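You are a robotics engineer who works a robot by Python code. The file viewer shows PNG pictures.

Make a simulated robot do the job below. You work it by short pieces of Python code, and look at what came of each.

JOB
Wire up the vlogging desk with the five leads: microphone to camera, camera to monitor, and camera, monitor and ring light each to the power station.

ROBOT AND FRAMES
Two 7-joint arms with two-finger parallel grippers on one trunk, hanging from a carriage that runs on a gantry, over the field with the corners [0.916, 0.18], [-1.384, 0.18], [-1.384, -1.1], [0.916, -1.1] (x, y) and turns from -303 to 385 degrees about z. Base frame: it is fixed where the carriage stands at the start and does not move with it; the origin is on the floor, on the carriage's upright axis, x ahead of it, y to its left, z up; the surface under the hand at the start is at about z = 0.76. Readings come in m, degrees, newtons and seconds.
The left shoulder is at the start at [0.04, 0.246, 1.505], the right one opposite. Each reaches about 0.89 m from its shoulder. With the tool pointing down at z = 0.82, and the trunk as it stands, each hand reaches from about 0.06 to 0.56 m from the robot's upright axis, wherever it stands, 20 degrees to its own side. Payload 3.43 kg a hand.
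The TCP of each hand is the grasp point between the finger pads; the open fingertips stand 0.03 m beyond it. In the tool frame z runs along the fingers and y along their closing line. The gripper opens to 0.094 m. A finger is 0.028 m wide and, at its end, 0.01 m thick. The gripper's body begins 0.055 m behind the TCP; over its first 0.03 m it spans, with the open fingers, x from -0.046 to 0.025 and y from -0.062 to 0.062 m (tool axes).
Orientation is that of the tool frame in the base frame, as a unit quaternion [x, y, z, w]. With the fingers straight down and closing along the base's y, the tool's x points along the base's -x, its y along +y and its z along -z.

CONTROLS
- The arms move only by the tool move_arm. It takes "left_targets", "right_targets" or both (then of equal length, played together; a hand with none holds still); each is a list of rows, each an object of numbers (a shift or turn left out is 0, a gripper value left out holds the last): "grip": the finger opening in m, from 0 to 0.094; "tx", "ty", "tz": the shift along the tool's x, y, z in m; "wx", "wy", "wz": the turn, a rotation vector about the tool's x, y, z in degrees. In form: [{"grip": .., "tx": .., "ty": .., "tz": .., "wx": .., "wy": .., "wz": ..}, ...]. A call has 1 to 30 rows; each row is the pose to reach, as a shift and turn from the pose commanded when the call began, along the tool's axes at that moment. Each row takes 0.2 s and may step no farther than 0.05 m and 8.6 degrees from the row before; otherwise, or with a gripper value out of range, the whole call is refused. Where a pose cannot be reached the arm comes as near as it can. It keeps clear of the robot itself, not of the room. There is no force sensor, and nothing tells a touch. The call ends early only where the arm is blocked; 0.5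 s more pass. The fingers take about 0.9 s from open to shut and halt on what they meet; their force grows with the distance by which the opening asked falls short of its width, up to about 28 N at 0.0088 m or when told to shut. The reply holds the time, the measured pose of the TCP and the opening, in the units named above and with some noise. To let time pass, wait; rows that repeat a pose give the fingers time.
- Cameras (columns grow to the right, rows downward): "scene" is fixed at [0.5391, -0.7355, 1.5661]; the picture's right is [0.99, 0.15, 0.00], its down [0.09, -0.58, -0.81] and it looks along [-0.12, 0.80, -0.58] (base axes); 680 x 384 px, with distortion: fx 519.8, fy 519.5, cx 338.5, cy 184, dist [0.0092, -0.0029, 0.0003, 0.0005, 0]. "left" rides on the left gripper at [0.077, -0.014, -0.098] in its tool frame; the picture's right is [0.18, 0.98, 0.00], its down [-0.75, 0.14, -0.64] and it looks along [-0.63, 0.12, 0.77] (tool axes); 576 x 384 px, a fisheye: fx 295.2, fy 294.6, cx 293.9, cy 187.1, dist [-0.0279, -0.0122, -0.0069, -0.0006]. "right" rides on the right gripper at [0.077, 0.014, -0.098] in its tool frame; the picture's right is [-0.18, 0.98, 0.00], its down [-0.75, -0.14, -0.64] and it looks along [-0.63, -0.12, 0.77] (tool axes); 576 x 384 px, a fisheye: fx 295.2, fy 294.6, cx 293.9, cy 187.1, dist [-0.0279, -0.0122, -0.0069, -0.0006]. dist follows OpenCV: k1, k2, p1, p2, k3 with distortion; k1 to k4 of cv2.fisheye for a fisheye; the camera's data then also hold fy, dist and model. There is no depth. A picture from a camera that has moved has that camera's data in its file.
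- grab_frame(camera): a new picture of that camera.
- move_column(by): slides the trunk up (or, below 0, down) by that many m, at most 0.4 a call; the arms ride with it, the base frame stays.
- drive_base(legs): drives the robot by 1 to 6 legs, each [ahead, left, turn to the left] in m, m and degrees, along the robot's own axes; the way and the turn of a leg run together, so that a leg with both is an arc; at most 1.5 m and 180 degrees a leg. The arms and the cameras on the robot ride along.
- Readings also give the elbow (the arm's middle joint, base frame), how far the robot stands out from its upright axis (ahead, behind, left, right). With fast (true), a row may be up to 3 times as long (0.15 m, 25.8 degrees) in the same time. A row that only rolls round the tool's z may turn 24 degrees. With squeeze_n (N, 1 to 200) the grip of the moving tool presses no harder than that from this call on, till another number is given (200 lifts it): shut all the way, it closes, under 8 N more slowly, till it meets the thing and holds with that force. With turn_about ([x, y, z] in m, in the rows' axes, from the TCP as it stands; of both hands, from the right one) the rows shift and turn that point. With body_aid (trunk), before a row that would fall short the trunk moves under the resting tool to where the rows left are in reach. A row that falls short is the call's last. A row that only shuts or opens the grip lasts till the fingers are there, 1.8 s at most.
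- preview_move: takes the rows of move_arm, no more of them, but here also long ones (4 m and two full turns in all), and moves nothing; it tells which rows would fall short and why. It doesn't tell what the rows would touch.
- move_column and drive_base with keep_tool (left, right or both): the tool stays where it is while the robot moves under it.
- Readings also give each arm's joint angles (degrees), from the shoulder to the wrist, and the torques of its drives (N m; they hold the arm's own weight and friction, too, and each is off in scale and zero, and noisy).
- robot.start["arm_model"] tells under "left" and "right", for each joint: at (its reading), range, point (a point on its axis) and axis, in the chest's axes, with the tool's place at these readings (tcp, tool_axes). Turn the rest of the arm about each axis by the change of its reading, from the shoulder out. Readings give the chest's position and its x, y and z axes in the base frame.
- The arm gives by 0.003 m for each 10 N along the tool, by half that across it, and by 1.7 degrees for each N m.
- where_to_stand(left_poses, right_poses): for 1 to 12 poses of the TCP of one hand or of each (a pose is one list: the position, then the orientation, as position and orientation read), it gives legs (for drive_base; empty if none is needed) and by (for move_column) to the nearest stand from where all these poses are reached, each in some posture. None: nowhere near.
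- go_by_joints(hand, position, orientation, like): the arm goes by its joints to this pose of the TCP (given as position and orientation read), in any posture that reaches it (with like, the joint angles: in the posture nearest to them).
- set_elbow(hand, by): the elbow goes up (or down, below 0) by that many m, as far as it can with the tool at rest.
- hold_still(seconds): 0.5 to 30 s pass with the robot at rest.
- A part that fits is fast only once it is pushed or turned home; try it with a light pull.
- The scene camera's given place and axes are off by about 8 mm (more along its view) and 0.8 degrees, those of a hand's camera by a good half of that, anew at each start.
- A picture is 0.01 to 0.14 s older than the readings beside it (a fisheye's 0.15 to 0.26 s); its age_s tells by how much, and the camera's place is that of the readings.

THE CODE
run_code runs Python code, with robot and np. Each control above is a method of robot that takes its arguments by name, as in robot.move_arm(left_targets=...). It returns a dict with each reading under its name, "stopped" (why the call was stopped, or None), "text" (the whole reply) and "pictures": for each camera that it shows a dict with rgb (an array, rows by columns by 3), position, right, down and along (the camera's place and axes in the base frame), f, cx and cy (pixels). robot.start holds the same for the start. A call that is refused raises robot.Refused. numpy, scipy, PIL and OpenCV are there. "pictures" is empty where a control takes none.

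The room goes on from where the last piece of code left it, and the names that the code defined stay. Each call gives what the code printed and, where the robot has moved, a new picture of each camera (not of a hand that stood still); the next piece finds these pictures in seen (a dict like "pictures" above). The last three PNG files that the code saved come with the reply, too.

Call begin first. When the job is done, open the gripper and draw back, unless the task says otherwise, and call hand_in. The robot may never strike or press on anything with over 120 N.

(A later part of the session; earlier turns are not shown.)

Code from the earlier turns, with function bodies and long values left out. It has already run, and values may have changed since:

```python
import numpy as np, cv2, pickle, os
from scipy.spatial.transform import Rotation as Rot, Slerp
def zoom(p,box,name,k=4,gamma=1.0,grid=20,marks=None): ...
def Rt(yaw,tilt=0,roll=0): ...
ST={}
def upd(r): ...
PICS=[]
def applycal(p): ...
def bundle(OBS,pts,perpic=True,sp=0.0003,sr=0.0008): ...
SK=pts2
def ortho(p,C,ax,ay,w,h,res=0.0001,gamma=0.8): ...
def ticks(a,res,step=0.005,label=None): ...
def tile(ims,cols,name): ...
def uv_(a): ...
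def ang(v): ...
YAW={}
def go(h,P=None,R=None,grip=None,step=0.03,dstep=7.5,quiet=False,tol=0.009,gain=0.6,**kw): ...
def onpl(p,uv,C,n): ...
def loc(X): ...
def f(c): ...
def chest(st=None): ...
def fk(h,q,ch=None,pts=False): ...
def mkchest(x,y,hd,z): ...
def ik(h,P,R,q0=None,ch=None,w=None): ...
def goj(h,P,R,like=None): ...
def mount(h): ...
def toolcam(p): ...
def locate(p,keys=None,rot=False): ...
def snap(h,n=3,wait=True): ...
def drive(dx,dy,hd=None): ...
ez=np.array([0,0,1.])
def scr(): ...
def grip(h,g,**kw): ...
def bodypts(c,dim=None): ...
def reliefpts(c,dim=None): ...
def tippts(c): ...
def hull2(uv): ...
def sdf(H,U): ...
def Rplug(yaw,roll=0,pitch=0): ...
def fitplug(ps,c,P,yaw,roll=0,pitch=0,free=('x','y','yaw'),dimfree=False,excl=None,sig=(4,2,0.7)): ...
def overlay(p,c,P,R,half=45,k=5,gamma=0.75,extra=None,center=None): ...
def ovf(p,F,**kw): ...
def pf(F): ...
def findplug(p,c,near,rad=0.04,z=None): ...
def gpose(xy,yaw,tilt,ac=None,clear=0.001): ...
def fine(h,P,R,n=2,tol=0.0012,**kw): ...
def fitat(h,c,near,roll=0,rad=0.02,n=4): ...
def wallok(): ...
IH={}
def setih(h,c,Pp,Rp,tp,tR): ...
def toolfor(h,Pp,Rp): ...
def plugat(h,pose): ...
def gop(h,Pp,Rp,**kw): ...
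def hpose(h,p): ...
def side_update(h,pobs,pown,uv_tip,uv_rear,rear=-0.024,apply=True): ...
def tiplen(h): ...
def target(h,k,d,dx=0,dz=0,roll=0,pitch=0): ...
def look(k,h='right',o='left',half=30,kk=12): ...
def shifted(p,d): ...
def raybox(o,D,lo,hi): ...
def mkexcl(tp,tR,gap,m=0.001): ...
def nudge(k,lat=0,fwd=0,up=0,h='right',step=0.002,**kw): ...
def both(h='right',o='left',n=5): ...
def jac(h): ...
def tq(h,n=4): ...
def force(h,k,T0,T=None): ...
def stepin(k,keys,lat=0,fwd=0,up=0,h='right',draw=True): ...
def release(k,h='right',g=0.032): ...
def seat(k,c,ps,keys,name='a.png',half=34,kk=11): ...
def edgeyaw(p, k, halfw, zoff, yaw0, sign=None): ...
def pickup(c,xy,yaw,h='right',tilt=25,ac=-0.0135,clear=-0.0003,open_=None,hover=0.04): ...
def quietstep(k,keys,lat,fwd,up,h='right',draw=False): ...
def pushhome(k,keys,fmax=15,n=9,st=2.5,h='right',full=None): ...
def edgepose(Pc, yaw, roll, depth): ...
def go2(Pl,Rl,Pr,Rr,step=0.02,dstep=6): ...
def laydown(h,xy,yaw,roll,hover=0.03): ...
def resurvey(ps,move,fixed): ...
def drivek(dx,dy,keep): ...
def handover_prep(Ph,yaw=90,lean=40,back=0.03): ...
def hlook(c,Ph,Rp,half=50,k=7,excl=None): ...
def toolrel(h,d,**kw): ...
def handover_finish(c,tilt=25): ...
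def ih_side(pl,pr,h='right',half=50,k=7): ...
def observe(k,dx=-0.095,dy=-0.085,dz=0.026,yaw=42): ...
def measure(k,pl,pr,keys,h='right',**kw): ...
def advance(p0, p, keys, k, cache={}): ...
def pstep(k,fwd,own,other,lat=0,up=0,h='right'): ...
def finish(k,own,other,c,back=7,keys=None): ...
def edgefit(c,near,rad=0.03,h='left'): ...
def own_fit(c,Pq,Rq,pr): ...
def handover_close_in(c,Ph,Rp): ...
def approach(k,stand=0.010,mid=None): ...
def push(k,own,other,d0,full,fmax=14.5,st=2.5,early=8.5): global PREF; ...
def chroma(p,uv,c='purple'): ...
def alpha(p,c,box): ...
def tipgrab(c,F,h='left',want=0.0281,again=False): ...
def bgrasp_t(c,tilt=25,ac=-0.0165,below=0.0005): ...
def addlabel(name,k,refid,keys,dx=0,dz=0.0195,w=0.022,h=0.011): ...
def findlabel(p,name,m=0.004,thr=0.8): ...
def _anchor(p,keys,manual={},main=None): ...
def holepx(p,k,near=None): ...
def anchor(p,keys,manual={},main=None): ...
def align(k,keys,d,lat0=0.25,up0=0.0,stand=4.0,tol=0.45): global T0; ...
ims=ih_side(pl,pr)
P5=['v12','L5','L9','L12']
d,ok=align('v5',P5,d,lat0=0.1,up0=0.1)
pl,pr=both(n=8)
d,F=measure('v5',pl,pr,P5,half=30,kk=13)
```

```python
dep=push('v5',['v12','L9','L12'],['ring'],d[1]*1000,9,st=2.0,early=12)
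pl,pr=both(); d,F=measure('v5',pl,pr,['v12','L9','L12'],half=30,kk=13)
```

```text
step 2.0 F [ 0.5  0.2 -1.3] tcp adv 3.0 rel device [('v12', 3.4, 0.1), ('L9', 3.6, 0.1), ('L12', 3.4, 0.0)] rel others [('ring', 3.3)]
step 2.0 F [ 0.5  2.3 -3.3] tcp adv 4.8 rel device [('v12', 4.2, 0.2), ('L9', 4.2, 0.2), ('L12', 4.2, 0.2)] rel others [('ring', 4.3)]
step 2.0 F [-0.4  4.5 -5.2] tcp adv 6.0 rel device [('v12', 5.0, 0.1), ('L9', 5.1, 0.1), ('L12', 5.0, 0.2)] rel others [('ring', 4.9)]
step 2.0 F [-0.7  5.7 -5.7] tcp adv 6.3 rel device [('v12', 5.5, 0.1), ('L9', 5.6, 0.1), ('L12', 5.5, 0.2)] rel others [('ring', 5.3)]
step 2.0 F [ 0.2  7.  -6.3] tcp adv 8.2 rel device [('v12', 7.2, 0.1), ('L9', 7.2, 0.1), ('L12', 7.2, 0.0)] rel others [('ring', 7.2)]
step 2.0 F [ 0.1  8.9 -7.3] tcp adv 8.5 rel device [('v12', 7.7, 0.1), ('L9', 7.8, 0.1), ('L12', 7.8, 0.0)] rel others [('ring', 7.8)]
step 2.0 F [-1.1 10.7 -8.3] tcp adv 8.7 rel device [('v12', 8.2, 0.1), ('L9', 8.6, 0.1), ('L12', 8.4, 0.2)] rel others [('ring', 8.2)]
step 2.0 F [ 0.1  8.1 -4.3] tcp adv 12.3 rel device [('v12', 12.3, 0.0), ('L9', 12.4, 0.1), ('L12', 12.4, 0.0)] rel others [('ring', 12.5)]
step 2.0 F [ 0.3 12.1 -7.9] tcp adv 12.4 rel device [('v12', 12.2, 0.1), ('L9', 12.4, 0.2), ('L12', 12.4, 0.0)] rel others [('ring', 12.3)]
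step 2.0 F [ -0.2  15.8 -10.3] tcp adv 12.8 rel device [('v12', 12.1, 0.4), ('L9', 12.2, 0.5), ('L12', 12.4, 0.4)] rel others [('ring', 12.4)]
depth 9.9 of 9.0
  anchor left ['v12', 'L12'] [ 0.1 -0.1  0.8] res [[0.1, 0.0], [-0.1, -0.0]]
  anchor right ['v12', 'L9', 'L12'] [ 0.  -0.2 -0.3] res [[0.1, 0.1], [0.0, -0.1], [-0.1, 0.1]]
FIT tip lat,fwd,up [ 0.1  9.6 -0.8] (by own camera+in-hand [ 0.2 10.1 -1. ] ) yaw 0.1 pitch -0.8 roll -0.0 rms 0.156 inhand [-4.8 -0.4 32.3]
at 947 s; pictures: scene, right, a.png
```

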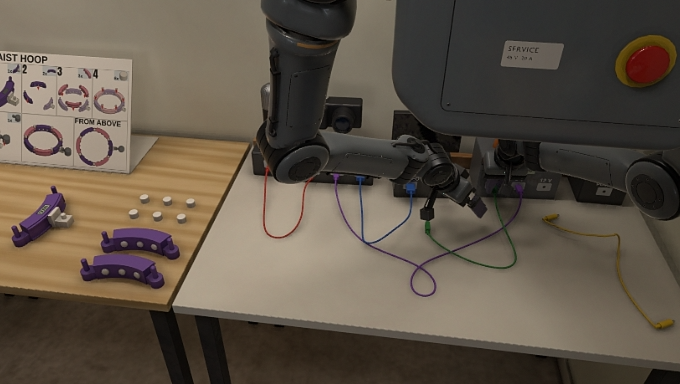

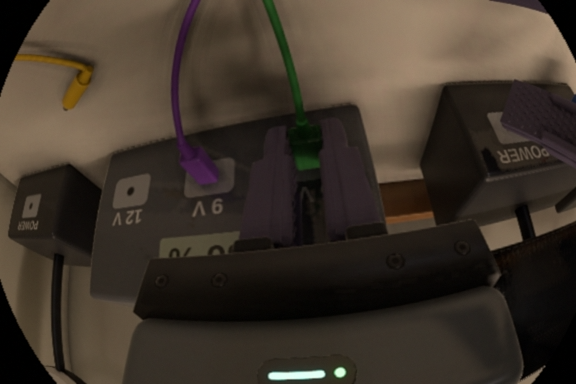

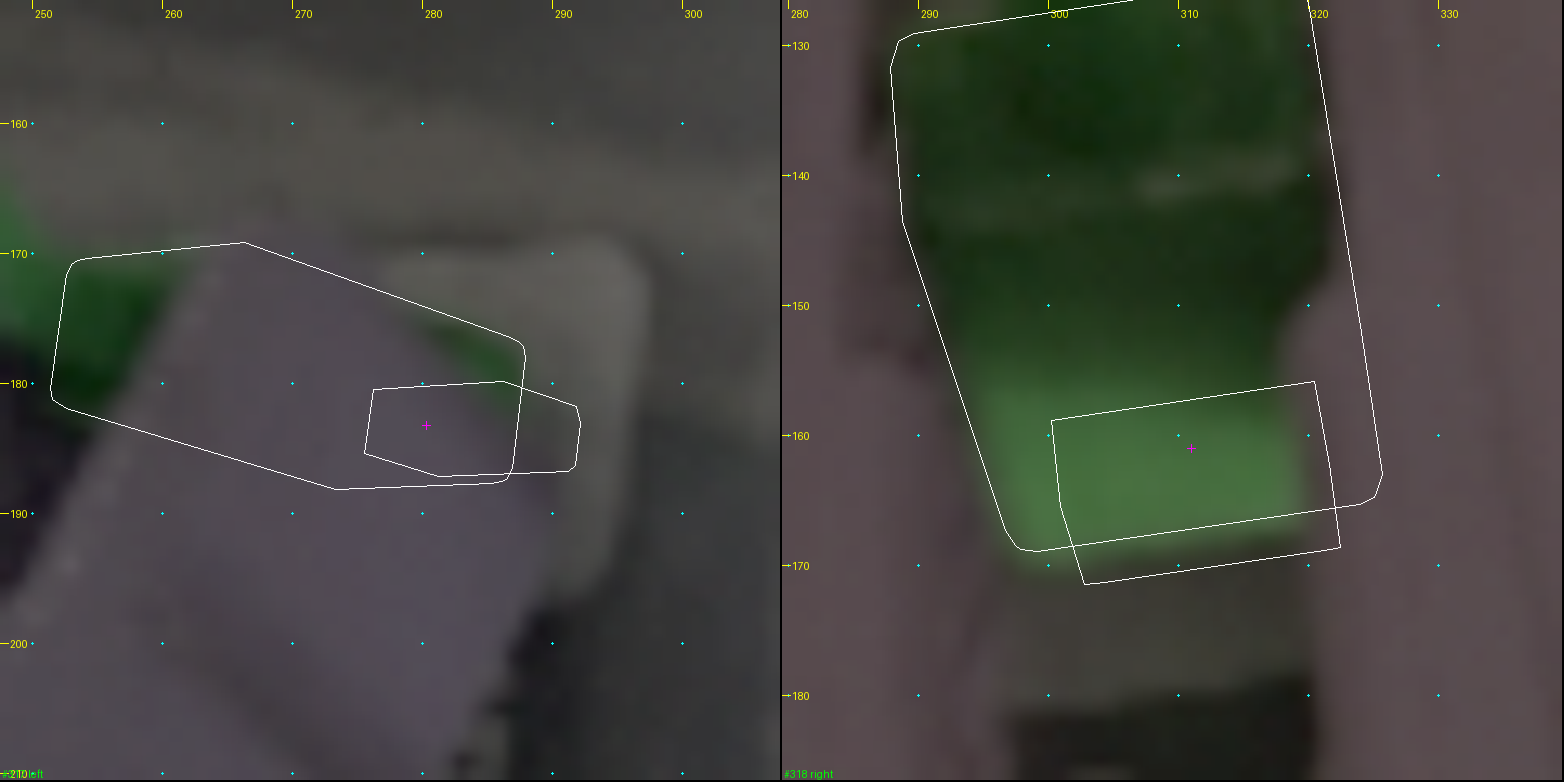

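```python
finish('v5',['v12','L9','L12'],['ring'],'green',keys=P5)
```

```text
step -7.0 F [ 1.5  2.3 -0.2] tcp adv 13.0 rel device [('v12', 11.9, 0.7), ('L9', 11.8, 0.7), ('L12', 12.0, 0.8)] rel others []
step -2.0 F [ 2.  -1.9  1.5] tcp adv 12.4 rel device [('v12', 11.8, 0.9), ('L9', 11.6, 0.7), ('L12', 11.9, 0.9)] rel others [('ring', 12.0)]
step -2.0 F [ 0.8 -3.   0.1] tcp adv 12.2 rel device [('v12', 11.7, 0.7), ('L9', 11.5, 0.7), ('L12', 11.6, 0.8)] rel others [('ring', 11.5)]
right gap 0.0346 pos [0.783  0.3224 0.8272] tq [12.24, -2.46, 2.37, 8.79, 0.25, 0.29, 0.11]
  anchor left ['v12', 'L5', 'L9', 'L12'] [ 0.6  0.3 -0. ] res [[0.3, -0.0], [-0.2, -0.1], [0.0, -0.1], [-0.0, 0.2]]
  anchor right ['v12', 'L5', 'L12'] [ 0.9 -0.9  0. ] res [[0.1, 0.0], [0.0, -0.1], [-0.1, 0.1]]
at 957 s; pictures: scene, right, a.png
```

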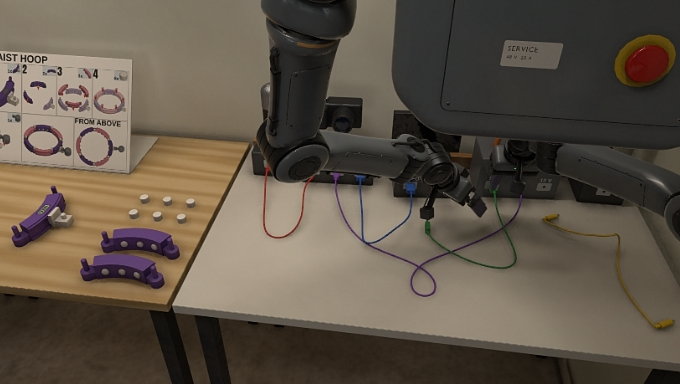

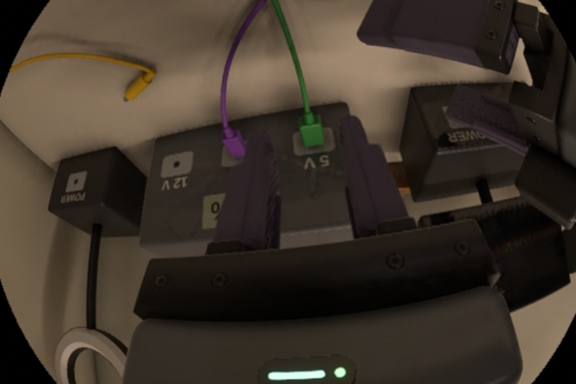

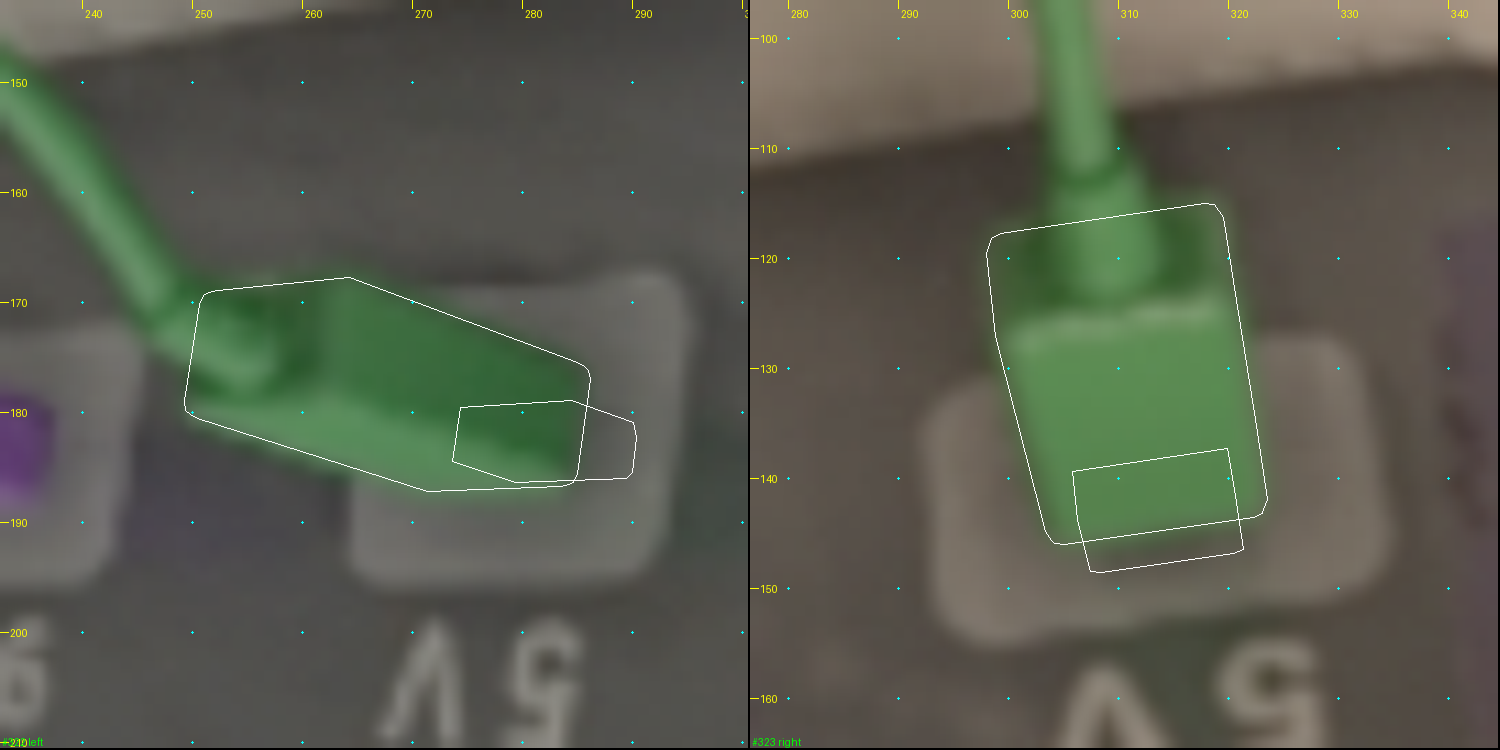

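```python
go('left',[0.66,0.22,0.88],Rt(50,35),quiet=True)
go('right',[0.85,0.17,0.94],Rt(90,15),grip=0.05,quiet=True)
go('left',[0.66,0.19,0.89],Rt(95,5),quiet=True)
drive(-0.085,0.0)
go('left',[0.62,0.205,0.84],Rt(100,0),grip=0.04)
p,F=edgefit('green',[0.625,0.205],0.03)
tile([ovf(p,F)],1,'b.png')
ims=[]
for i in range(138,147):
    q=PICS[i]; a=ortho(q,SK['monP']+uv_(YAW['monP']-90)*-0.03+ez*0.005,uv_(YAW['monP']-90),-ez,0.13,0.06,0.00025,0.8).copy(); cv2.putText(a,str(i)+q['cam'],(5,20),0,0.7,(255,255,0),2); ims.append(a)
tile(ims,3,'a.png')
```

```text
base [0.6012, -0.1874, 89.5] None L [0.5736 0.1893 0.8923] R [0.7634 0.1713 0.9425] [0.42, 0.094, 0.321, 0.379]
left at [0.6197 0.2031 0.8399] err mm [-0.3 -1.9 -0.1] deg [-0.07 -0.09 -0.02] gap 0.0395 q [8.5, -4.5, -36.3, 70.3, -8.5, -79.7, 55.2]
green [0.6231 0.2049 0.7704] yaw 92.4 roll 88.9 pitch 0.0 dim [27.3 16.8  9.9] rms 0.063
at 966 s; pictures: scene, right, left, b.png, a.png
```

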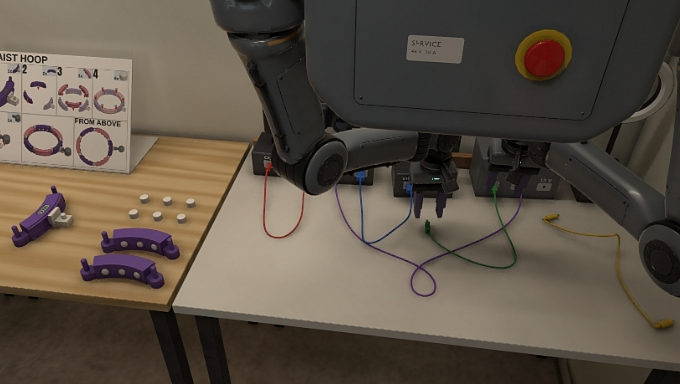

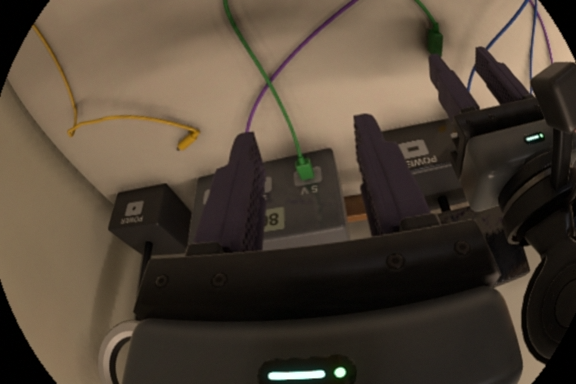

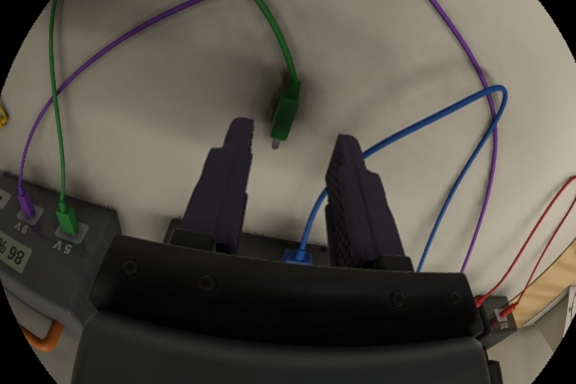

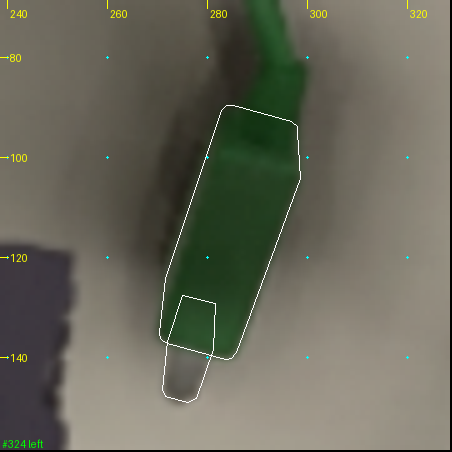

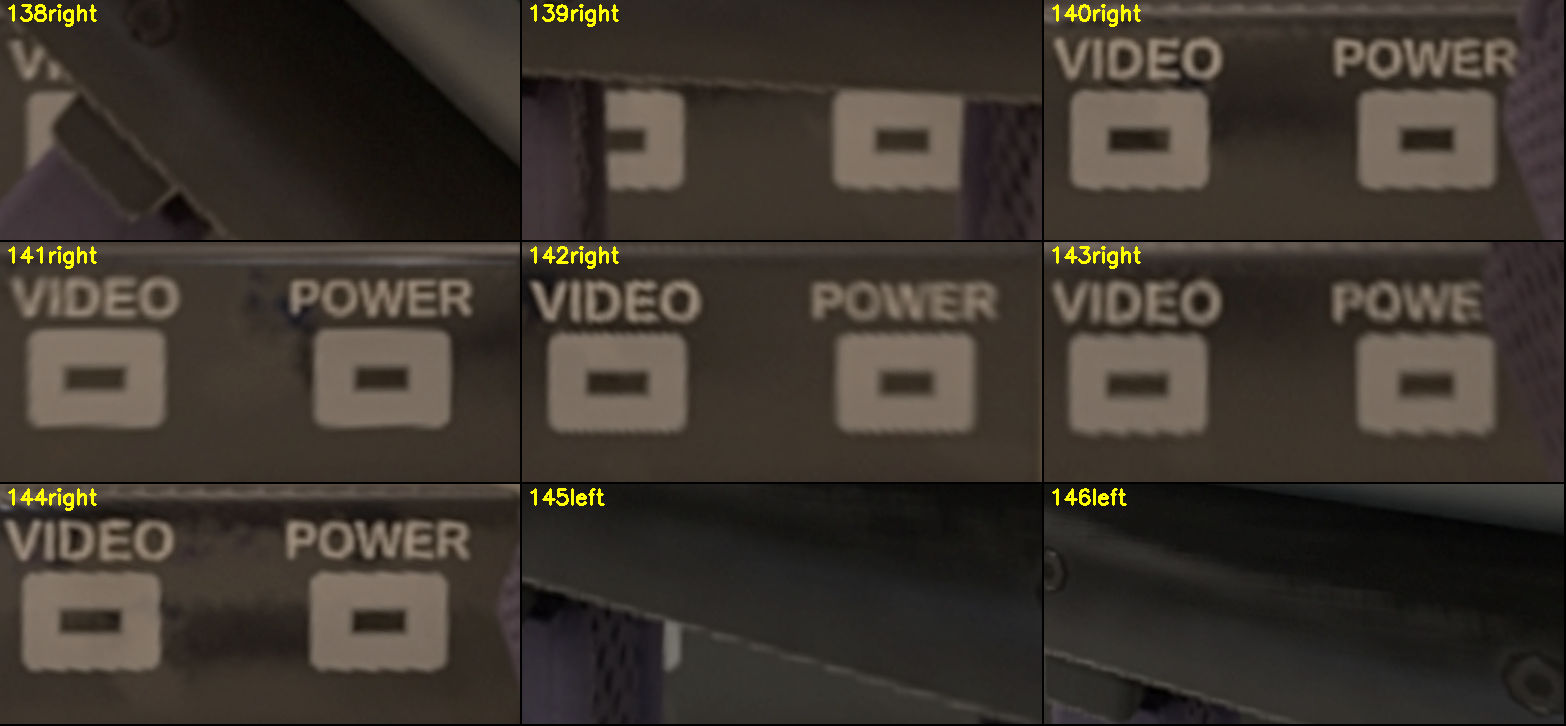

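```python
MK=['monV','monP']
addlabel('LmVa','monV',144,MK,dx=-0.010,dz=0.02); addlabel('LmVb','monV',144,MK,dx=0.010,dz=0.02)
addlabel('LmPa','monP',144,MK,dx=-0.0135,dz=0.02,w=0.02); addlabel('LmPb','monP',144,MK,dx=0.0135,dz=0.02,w=0.02)
ML=['LmVa','LmVb','LmPa','LmPb']
tile(tipgrab('green',F,want=0.0284),2,'b.png')
assert ST['left_finger_gap']<0.006 and ST['left_finger_gap']>0.002
Ph,Rp,RB=handover_prep([0.62,0.18,0.87],yaw=90); wallok()
t=handover_close_in('green',Ph,Rp); wallok()
```

```text
left fine [0.6223 0.2321 0.7922] [ 0.4 -1.2 -0.3] [17.4, -8.4, -36.2, 49.7, -10.3, -68.4, 49.3]
 err [-1.2  2.   0. ] yaw 92.2 z 0.7925
 err [ 0.1 -0.4  0. ] yaw 92.2 z 0.7918
left gap 0.0036 pos [0.621  0.233  0.7923] tq [12.95, -7.62, 0.56, 8.02, -0.02, -0.07, -0.07]
in hand [0.0285 0.0005 0.0224]
left at [0.6053 0.2093 0.8872] err mm [-0.7  0.8 -0.3] deg [ 0.21  0.16 -0.1 ] gap 0.0036 q [8.0, 3.4, -14.9, 73.5, -67.9, -42.0, 79.0]
right at [0.7036 0.1273 0.9386] err mm [ 0.6  1.4 -1. ] deg [ 0.12  0.34 -0.13] gap 0.0329 q [-26.5, 5.8, 4.0, 107.4, -58.2, -24.7, 65.8]
every row is in reach
right at [0.6632 0.1479 0.9046] err mm [ 1.9 -3.4 -0.1] deg [ 0.27 -0.25 -0.06] gap 0.0329 q [-22.0, 2.1, -1.2, 98.2, -50.9, -26.3, 58.1]
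  right side at 0.910 elbow [0.8585, -0.246, 1.1261]
green [0.6212 0.1829 0.8682] yaw 89.7 roll 50.0 pitch 0.8 dim [27.3 16.8  9.9] rms 0.099
plug in right tool [-7.6 -1.2 65.2] want [-3.3  0.  31. ] rot [-0.3 -0.5 -0.1]
own fit [-2.9 -1.1 30.2] rms 0.135
  right side at 0.905 elbow [0.8485, -0.2232, 1.1219]
at 985 s; pictures: scene, right, left, b.png, a.png
```

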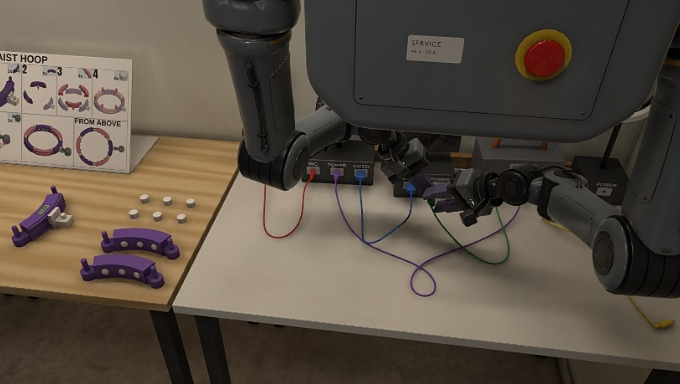

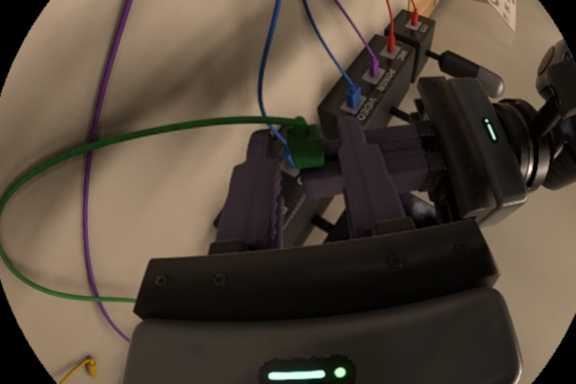

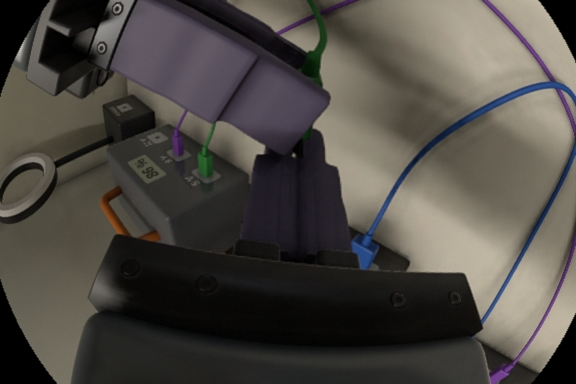

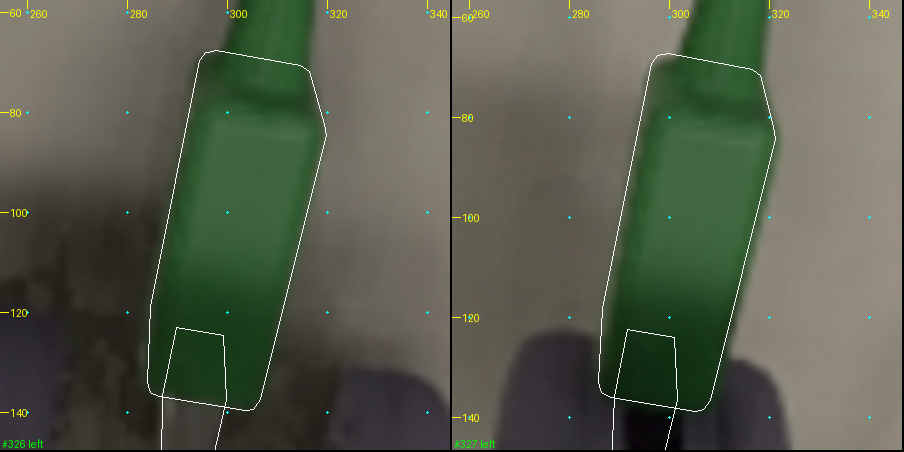

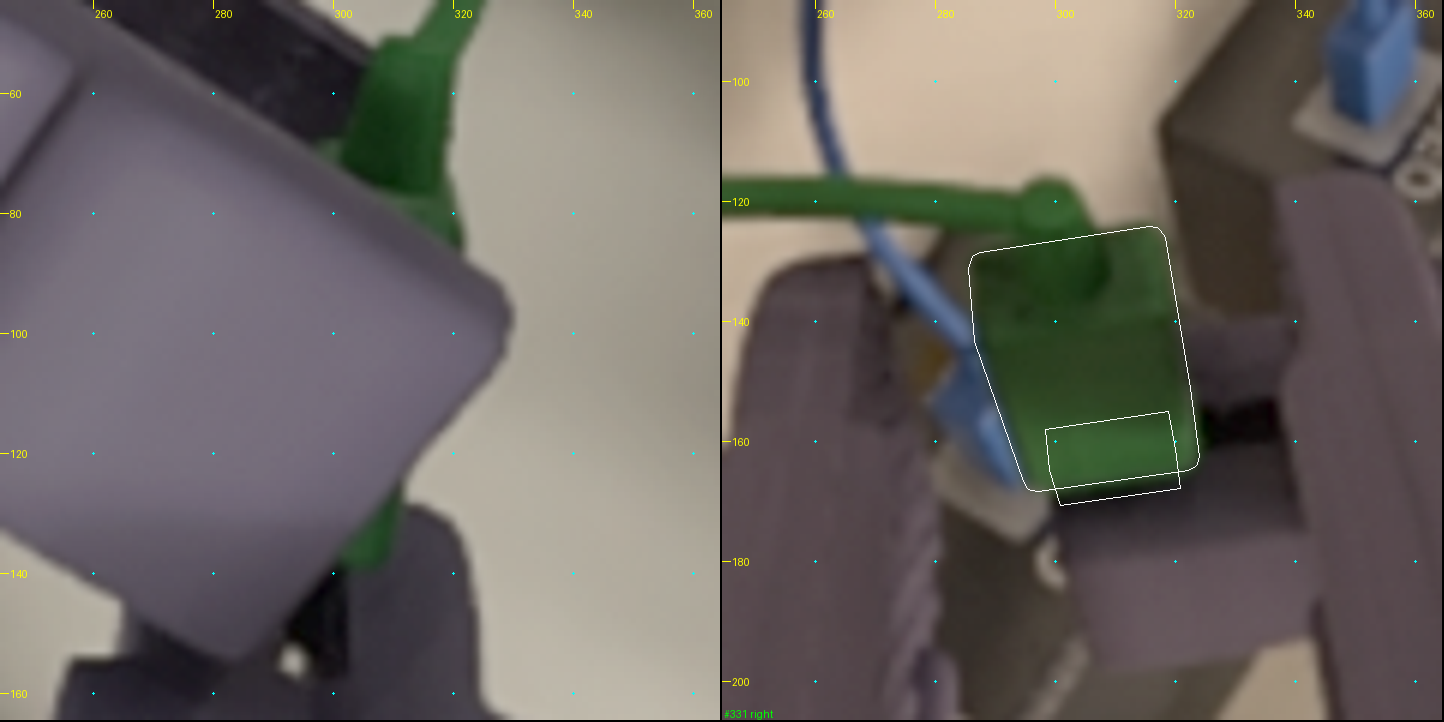

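```python
toolrel('right',[0.0016,-0.0005,-0.0007],step=0.005)
pl0=snap('left',3)
handover_finish('green')
pl,pr=both(); ims=ih_side(pl,pr)
go('left',[0.46,0.14,0.95],Rt(60,25))
tile([np.array(zoom(pl0,(245,45,365,165),None,6,0.65))]+ims,3,'a.png'); print(IH['right']['t'], Rot.from_matrix(Rt(0,25)@IH['right']['R']).as_euler('ZYX',degrees=True))
```

```text
right gap 0.0161 pos [0.6416 0.1654 0.8852] tq [3.42, -1.22, -0.39, 8.5, -0.51, 0.82, 0.15]
left gap 0.0204 pos [0.6069 0.21   0.8873] tq [11.4, -2.51, 0.87, 8.26, -0.23, 0.59, 0.0]
green [0.0018 0.0003 0.0001] yaw 0.0 roll 0.0 pitch 1.7 dim [27.3 16.8  9.9] rms 0.207
[-0.0049 -0.0003  0.0327]
left at [0.4618 0.1412 0.9496] err mm [ 1.8  1.2 -0.4] deg [ 0.05  0.1  -0.02] gap 0.094 q [-4.0, 41.9, -40.2, 119.8, -33.0, -58.1, 58.7]
Traceback (most recent call last):
  File "code122", line 6, in <module>
    tile([np.array(zoom(pl0,(245,45,365,165),None,6,0.65))]+ims,3,'a.png'); print(IH['right']['t'], Rot.from_matrix(Rt(0,25)@IH['right']['R']).as_euler('ZYX',degrees=True))
    ~~~~^^^^^^^^^^^^^^^^^^^^^^^^^^^^^^^^^^^^^^^^^^^^^^^^^^^^^^^^^^^^^^^^^^
  File "code11", line 22, in tile
    for i,a in enumerate(ims): S[(i//cols)*(h+2):(i//cols)*(h+2)+h,(i%cols)*(w+2):(i%cols)*(w+2)+w]=a
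                               ~^^^^^^^^^^^^^^^^^^^^^^^^^^^^^^^^^^^^^^^^^^^^^^^^^^^^^^^^^^^^^^^^^^^
ValueError: could not broadcast input array from shape (700,700,3) into shape (720,720,3)
at 992 s; pictures: scene, right, left
```

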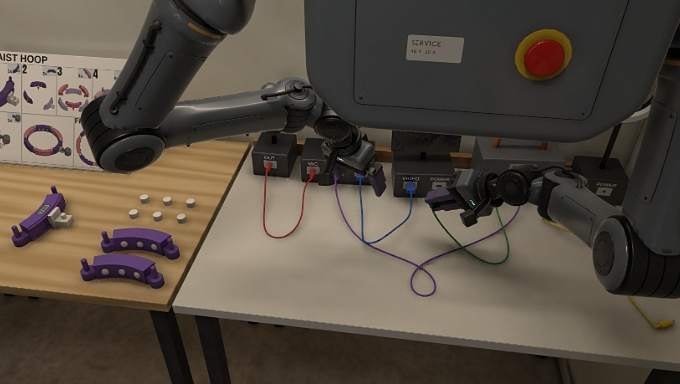

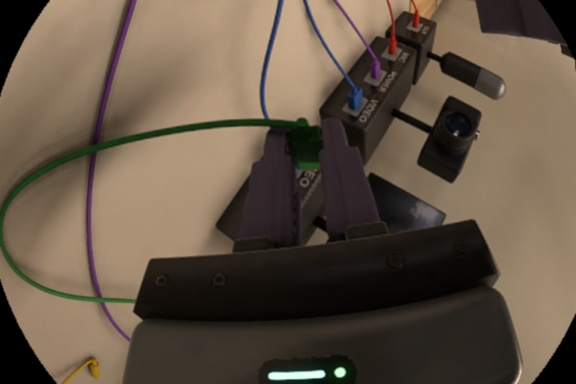

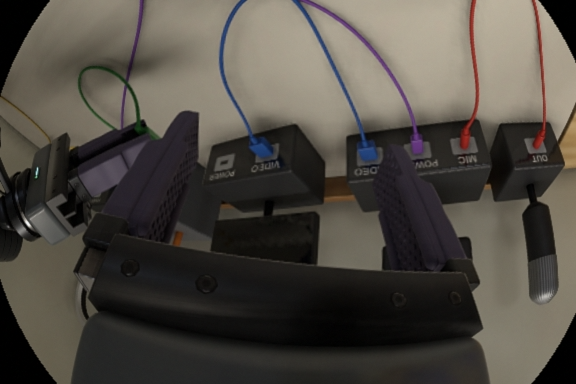

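```python
tile(ims,2,'b.png')
IH['right']['R']=Rt(0,25).T@Rplug(0,0,0.8); IH['right']['t']=np.array([-0.0045,-0.0004,0.0325])
approach('monP',0.016,[0.65,0.20,0.85]); wallok()
observe('monP',dx=-0.095,dy=-0.088,dz=0.034,yaw=42)
pl,pr=both(n=8); d,F=measure('monP',pl,pr,ML,half=40,kk=10,free=('x','y','z','pitch'))
```

```text
right at [0.6525 0.1819 0.8784] err mm [ 1.1 -0.7  0.6] deg [0.06 0.23 0.3 ] gap 0.0161 q [-3.4, 13.3, -49.8, 96.2, 25.6, -63.9, 20.2]
right at [0.6549 0.2591 0.835 ] err mm [-1.4  1.4  0.8] deg [ 0.26 -0.25  0.28] gap 0.0161 q [3.7, 4.6, -40.1, 77.3, 13.9, -56.1, 21.3]
right fine [0.6528 0.2742 0.83  ] [-1.8  0.2 -0.2] [5.5, 3.2, -38.3, 73.7, 12.2, -54.8, 21.6]
  right side at 0.924 elbow [0.8498, -0.0926, 1.1178]
left at [0.5625 0.2351 0.8363] err mm [-1.3  2.7 -0.1] deg [ 0.08 -0.45 -0.02] gap 0.094 q [8.8, 24.2, -54.5, 82.6, -8.8, -27.9, 28.2]
  anchor left ['LmVa', 'LmVb', 'LmPa', 'LmPb'] [ 0.7 -1.1 -0.3] res [[0.0, -0.1], [-0.0, -0.0], [-0.1, 0.1], [-0.0, 0.0]]
  anchor right ['LmVa', 'LmVb'] [ 0.1 -0.3 -0.8] res [[0.0, -0.1], [-0.0, 0.0]]
FIT tip lat,fwd,up [ -1.  -15.8   1.1] (by own camera+in-hand [ -1.  -16.8   0.3] ) yaw -0.2 pitch 1.4 roll 0.0 rms 0.113 inhand [-5.5 -0.5 32.6]
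at 1001 s; pictures: scene, right, left, b.png, a.png
```

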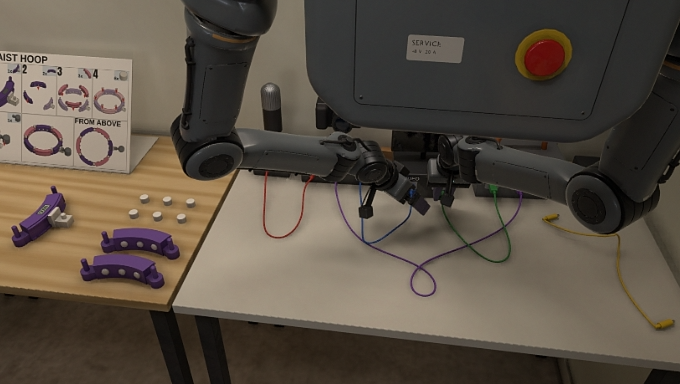

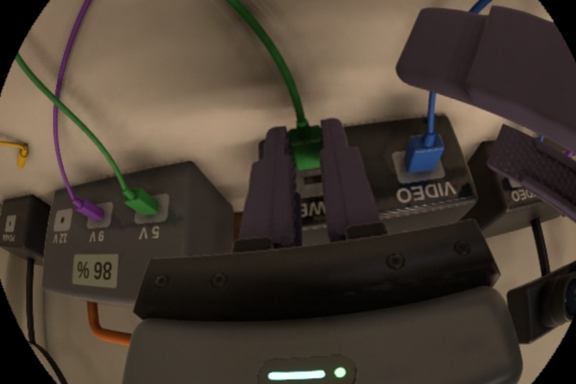

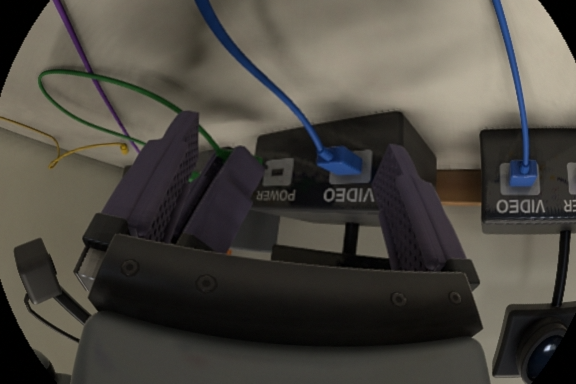

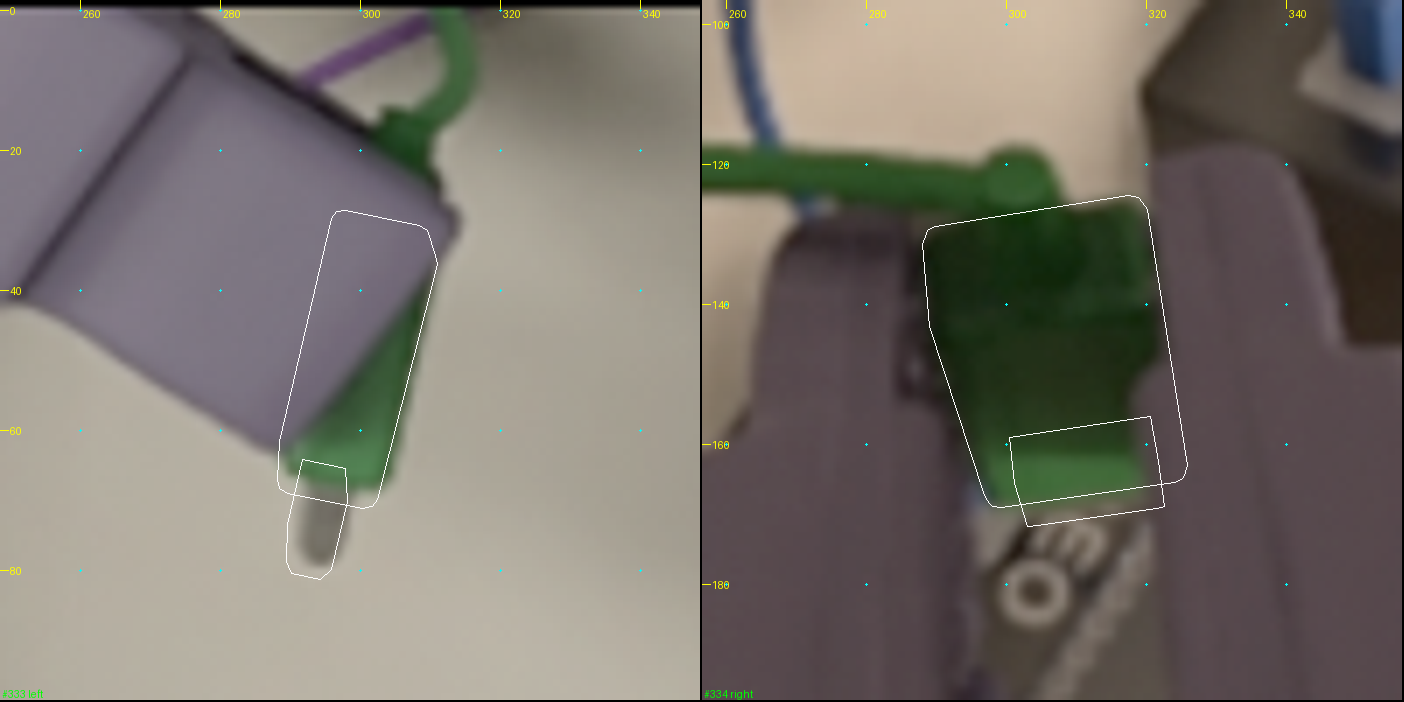

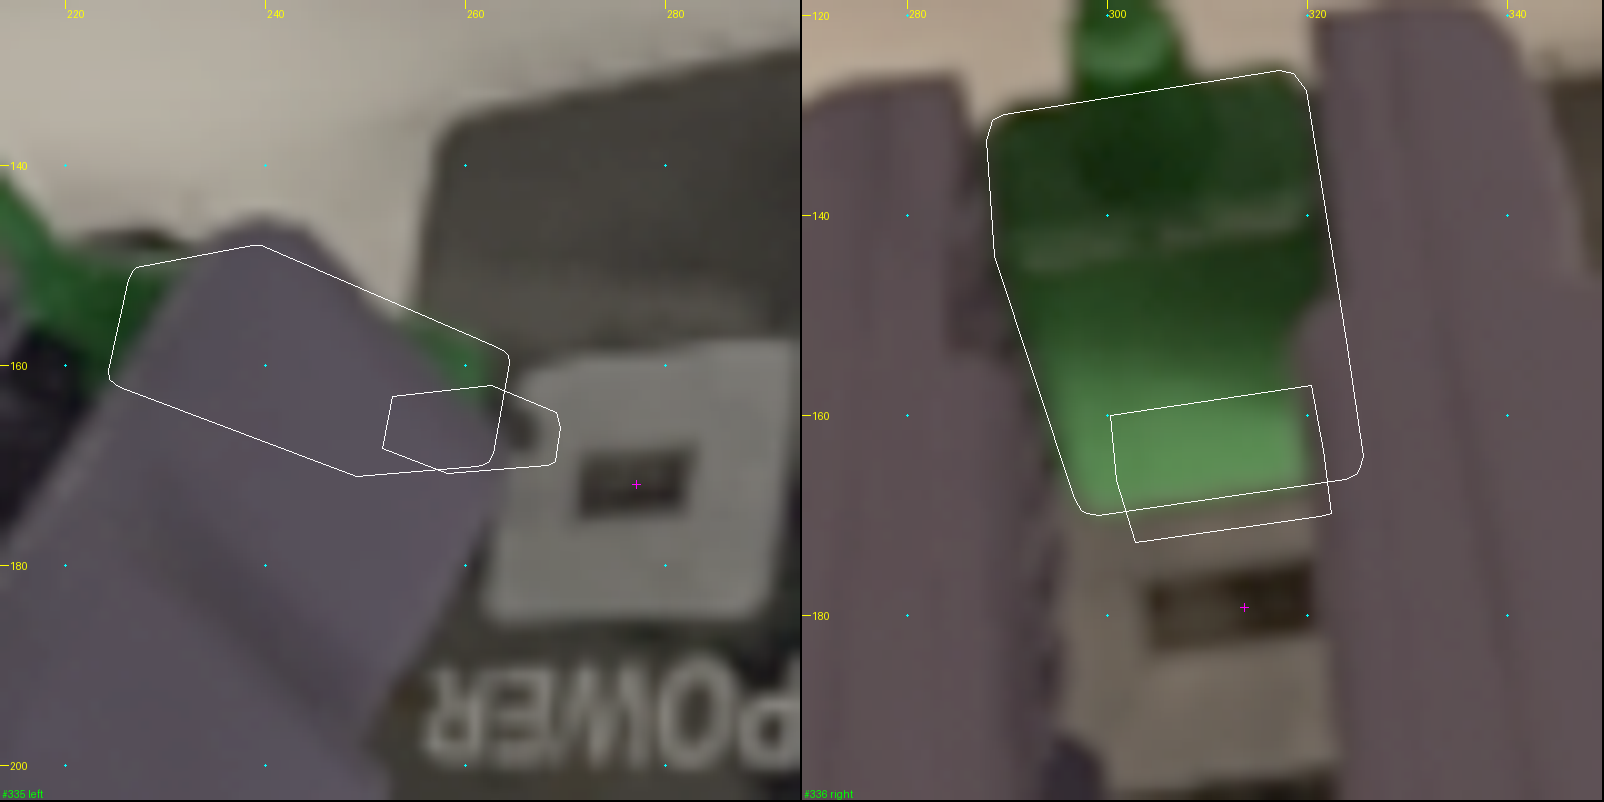

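```python
IH['right']['R']=Rt(0,25).T@Rplug(0,0,0.6)
d,F=measure('monP',pl,pr,ML,update=True,draw=False)
fine('right',*target('right','monP',0.012),step=0.004)
pl,pr=both(n=8); d,F=measure('monP',pl,pr,ML,update=True,draw=False)
d,ok=align('monP',ML,d,lat0=0.2,up0=0.0)
print(ok)
if ok: dep=push('monP',['LmVa','LmVb'],['v12','L5','L9'],d[1],9,st=2.0,early=12)
pl,pr=both(); d,F=measure('monP',pl,pr,ML,half=30,kk=13)
```

```text
anchor left ['LmVa', 'LmVb', 'LmPa', 'LmPb'] [ 0.7 -1.1 -0.3] res [[0.0, -0.1], [-0.0, -0.0], [-0.1, 0.1], [-0.0, 0.0]]
  anchor right ['LmVa', 'LmVb'] [ 0.1 -0.3 -0.8] res [[0.0, -0.1], [-0.0, 0.0]]
FIT tip lat,fwd,up [ -1.  -16.3   0.9] (by own camera+in-hand [ -1.  -16.8   0.2] ) yaw -0.2 pitch -0.0 roll 0.0 rms 0.116 inhand [-5.2 -0.4 32. ]
right fine [0.6542 0.2784 0.8299] [0.  1.  0.5] [5.8, 3.0, -37.9, 73.3, 11.8, -54.7, 21.5]
  anchor left ['LmVa', 'LmVb', 'LmPa', 'LmPb'] [ 0.7 -1.1 -0.3] res [[0.0, -0.2], [-0.0, -0.1], [-0.1, 0.1], [-0.0, 0.1]]
  anchor right ['LmVa', 'LmVb'] [-0.1 -0.4 -0.2] res [[0.1, 0.0], [-0.1, -0.0]]
FIT tip lat,fwd,up [  0.4 -12.4   1.1] (by own camera+in-hand [  0.5 -11.8   0.8] ) yaw -0.1 pitch -0.0 roll 0.1 rms 0.135 inhand [-4.8 -0.3 31.4]
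step 6.4 tip [ 1.4 -6.9 -1.5] F [ 0.   0.3 -0.6] tcp [0.6554 0.2839 0.8281]
step 2.5 tip [-0.1 -5.2 -0.2] F [-0.2 -0.2  0.2] tcp [0.654  0.2864 0.8283]
step 2.5 tip [ 0.3 -3.2 -0.6] F [-0.  -0.2  0.6] tcp [0.6536 0.287  0.8286]
step 0.7 tip [-0.6 -2.4  0.6] F [0.1 0.3 0. ] tcp [0.6527 0.289  0.8292]
step -0.1 tip [-0.5 -2.1 -0.7] F [-0.1  0.3 -0.3] tcp [0.6536 0.2897 0.8279]
step -0.4 tip [ 1.3 -2.9  0. ] F [-0.3  0.7 -1.1] tcp [0.6552 0.2881 0.8288]
step 0.4 tip [ 0.3 -2.7 -0.1] F [-0.2 -0.   0.2] tcp [0.6528 0.2878 0.8296]
True
step 2.0 F [-0.2  0.1  0.1] tcp adv 2.9 rel device [('LmVa', 3.2, 0.7), ('LmVb', 3.4, 0.6)] rel others [('v12', 2.6), ('L5', 2.8), ('L9', 2.6)]
step 2.0 F [-0.1  1.   1.1] tcp adv 3.5 rel device [('LmVa', 3.5, 0.1), ('LmVb', 3.4, 0.2)] rel others [('v12', 3.1), ('L5', 3.1), ('L9', 3.2)]
step 2.0 F [0.6 3.7 0.9] tcp adv 5.5 rel device [('LmVa', 5.1, 0.3), ('LmVb', 5.0, 0.5)] rel others [('v12', 4.3), ('L5', 4.2), ('L9', 4.4)]
step 2.0 F [1.1 4.7 0.7] tcp adv 6.7 rel device [('LmVa', 5.5, 0.2), ('LmVb', 5.5, 0.4)] rel others [('v12', 5.1), ('L5', 4.9), ('L9', 5.1)]
step 2.0 F [-0.6  8.  -3. ] tcp adv 7.9 rel device [('LmVa', 7.3, 0.1), ('LmVb', 7.2, 0.1)] rel others [('v12', 7.1), ('L5', 7.4), ('L9', 7.4)]
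step 2.0 F [ 0.   9.8 -2.3] tcp adv 7.8 rel device [('LmVa', 7.4, 0.1), ('LmVb', 7.4, 0.1)] rel others [('v12', 7.6), ('L5', 7.7), ('L9', 7.8)]
step 2.0 F [ 0.1  8.4 -2.5] tcp adv 10.3 rel device [('LmVa', 10.1, 0.0), ('LmVb', 10.1, 0.0)] rel others [('v12', 10.2), ('L5', 10.3), ('L9', 10.3)]
step 2.0 F [-1.1  9.5 -2. ] tcp adv 10.7 rel device [('LmVa', 10.9, 0.0), ('LmVb', 10.9, 0.0)] rel others [('v12', 10.9), ('L5', 11.2), ('L9', 11.1)]
step 2.0 F [-0.4 11.3 -2.3] tcp adv 13.2 rel device [('LmVa', 12.1, 0.0), ('LmVb', 12.1, 0.0)] rel others [('v12', 12.2), ('L5', 12.4), ('L9', 12.4)]
step 2.0 F [-1.2 11.9 -2.7] tcp adv 15.1 rel device [('LmVa', 12.7, 0.1), ('LmVb', 12.5, 0.1)] rel others [('v12', 14.2), ('L5', 13.9), ('L9', 14.2)]
step 2.0 F [-2.  13.6 -4.7] tcp adv 15.5 rel device [('LmVa', 13.1, 0.1), ('LmVb', 12.7, 0.1)] rel others [('v12', 15.3), ('L5', 14.9), ('L9', 15.3)]
step 2.0 F [-2.  13.6 -4.8] tcp adv 18.4 rel device [('LmVa', 13.5, 0.1), ('LmVb', 13.0, 0.1)] rel others [('v12', 17.5), ('L5', 16.9), ('L9', 17.3)]
step 2.0 F [-2.7 12.3 -3.3] tcp adv 21.1 rel device [('LmVa', 14.2, 0.2), ('LmVb', 13.4, 0.1)] rel others [('v12', 20.2), ('L5', 19.7), ('L9', 20.1)]
step 2.0 F [-1.8 13.1 -3.3] tcp adv 22.3 rel device [('LmVa', 14.7, 0.1), ('LmVb', 13.9, 0.2)] rel others [('v12', 22.1), ('L5', 21.3), ('L9', 21.9)]
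depth 11.6 of 9.0
  anchor left ['LmVa'] [ 1.9 -0.5 -0.7] res [[-0.0, -0.0]]
  no anchor right
FIT tip lat,fwd,up [ 1.9 19.8 -0.3] (by own camera+in-hand [ 1.9 19.8  0.1] ) yaw 0.1 pitch -0.7 roll -0.1 rms 0.140 inhand [-4.6 -0.4 31.8]
at 1048 s; pictures: scene, right, a.png
```

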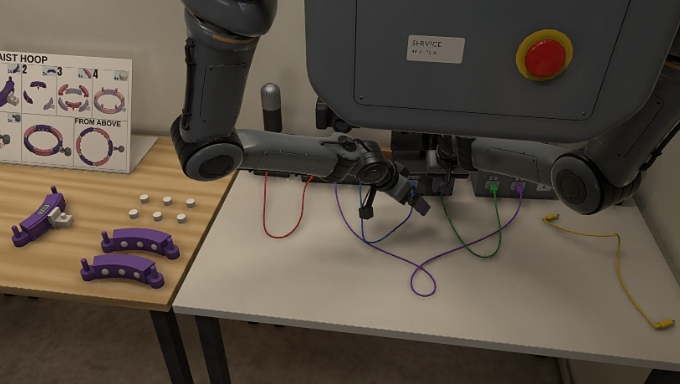

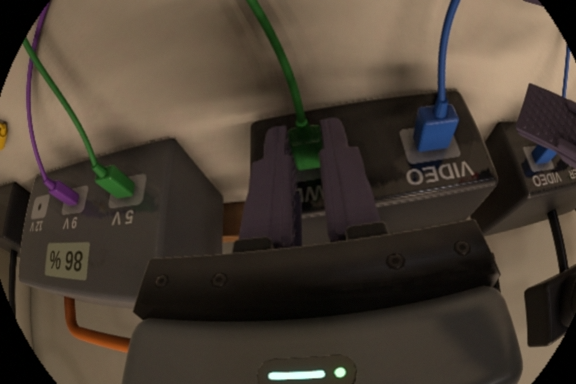

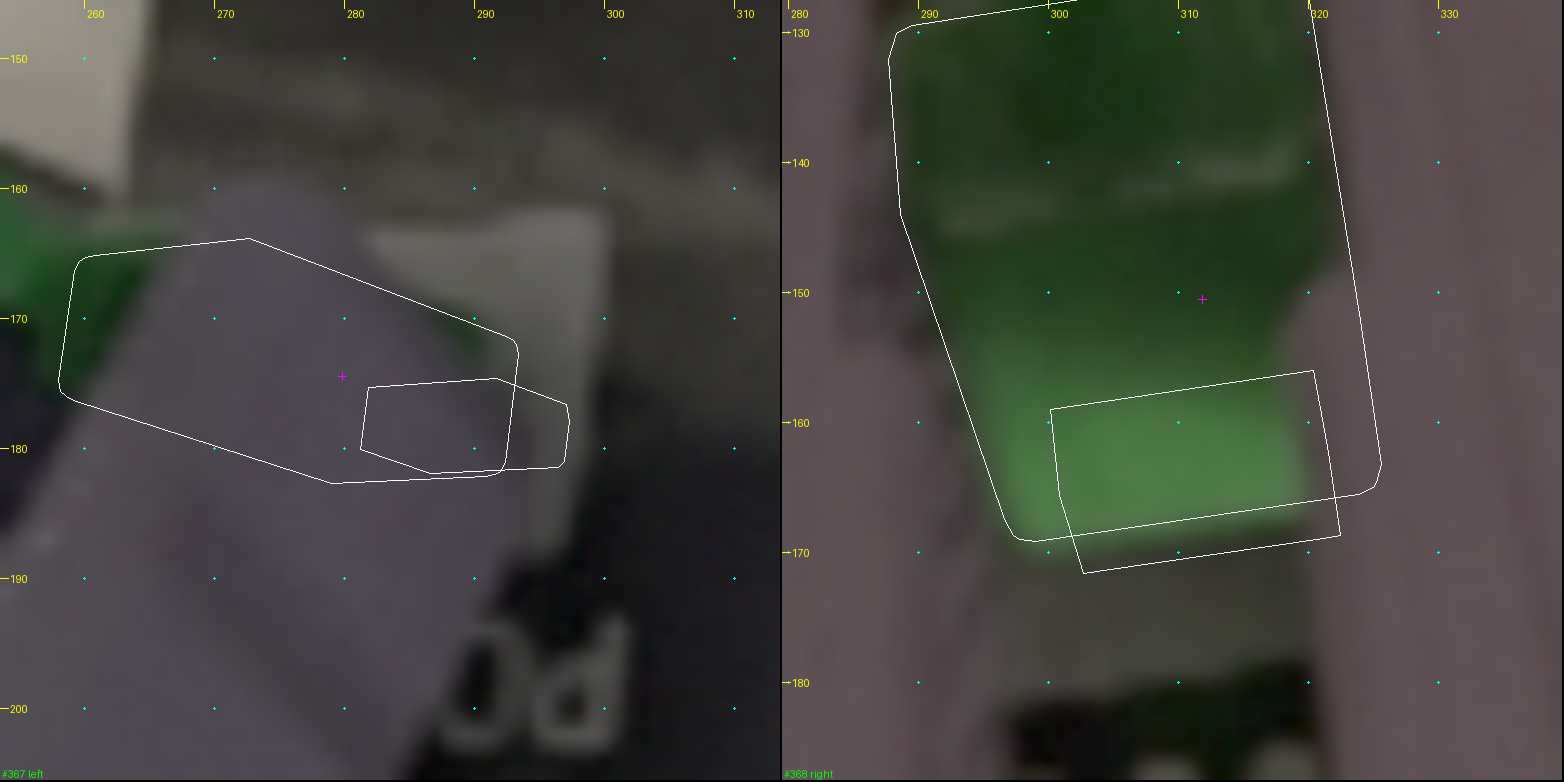

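```python
k='monP'; own=['LmVa','LmVb']; other=['v12','L5','L9']
Fv,a,b,pr=pstep(k,-6,own,other)
for i in range(3):
    if Fv[1]<-2.5: break
    Fv,a,b,pr=pstep(k,-2,own,other)
nudge(k,0,-Fv[1]*0.5,0); release(k,g=0.035)
pl,pr=both(n=8)
tile([np.array(zoom(pl,(240,140,340,210),None,9,0.7)),np.array(zoom(pr,(260,100,360,170),None,9,0.7))],2,'a.png')
```

```text
step -6.0 F [-2.4 -0.5  4.2] tcp adv 21.2 rel device [('LmVa', 14.3, 0.2), ('LmVb', 13.5, 0.1)] rel others [('v12', 22.3), ('L5', 21.3), ('L9', 21.9)]
step -2.0 F [-2.4 -1.6  3.9] tcp adv 21.1 rel device [('LmVa', 14.3, 0.2), ('LmVb', 13.4, 0.1)] rel others [('v12', 22.1), ('L5', 21.1), ('L9', 21.7)]
step -2.0 F [-1.9 -2.7  4.1] tcp adv 20.9 rel device [('LmVa', 14.1, 0.1), ('LmVb', 13.3, 0.2)] rel others [('v12', 21.4), ('L5', 20.7), ('L9', 21.1)]
right gap 0.0351 pos [0.6524 0.3101 0.8294] tq [11.5, -5.26, 1.59, 8.58, 0.28, 0.36, 0.16]
at 1058 s; pictures: scene, right, a.png
```

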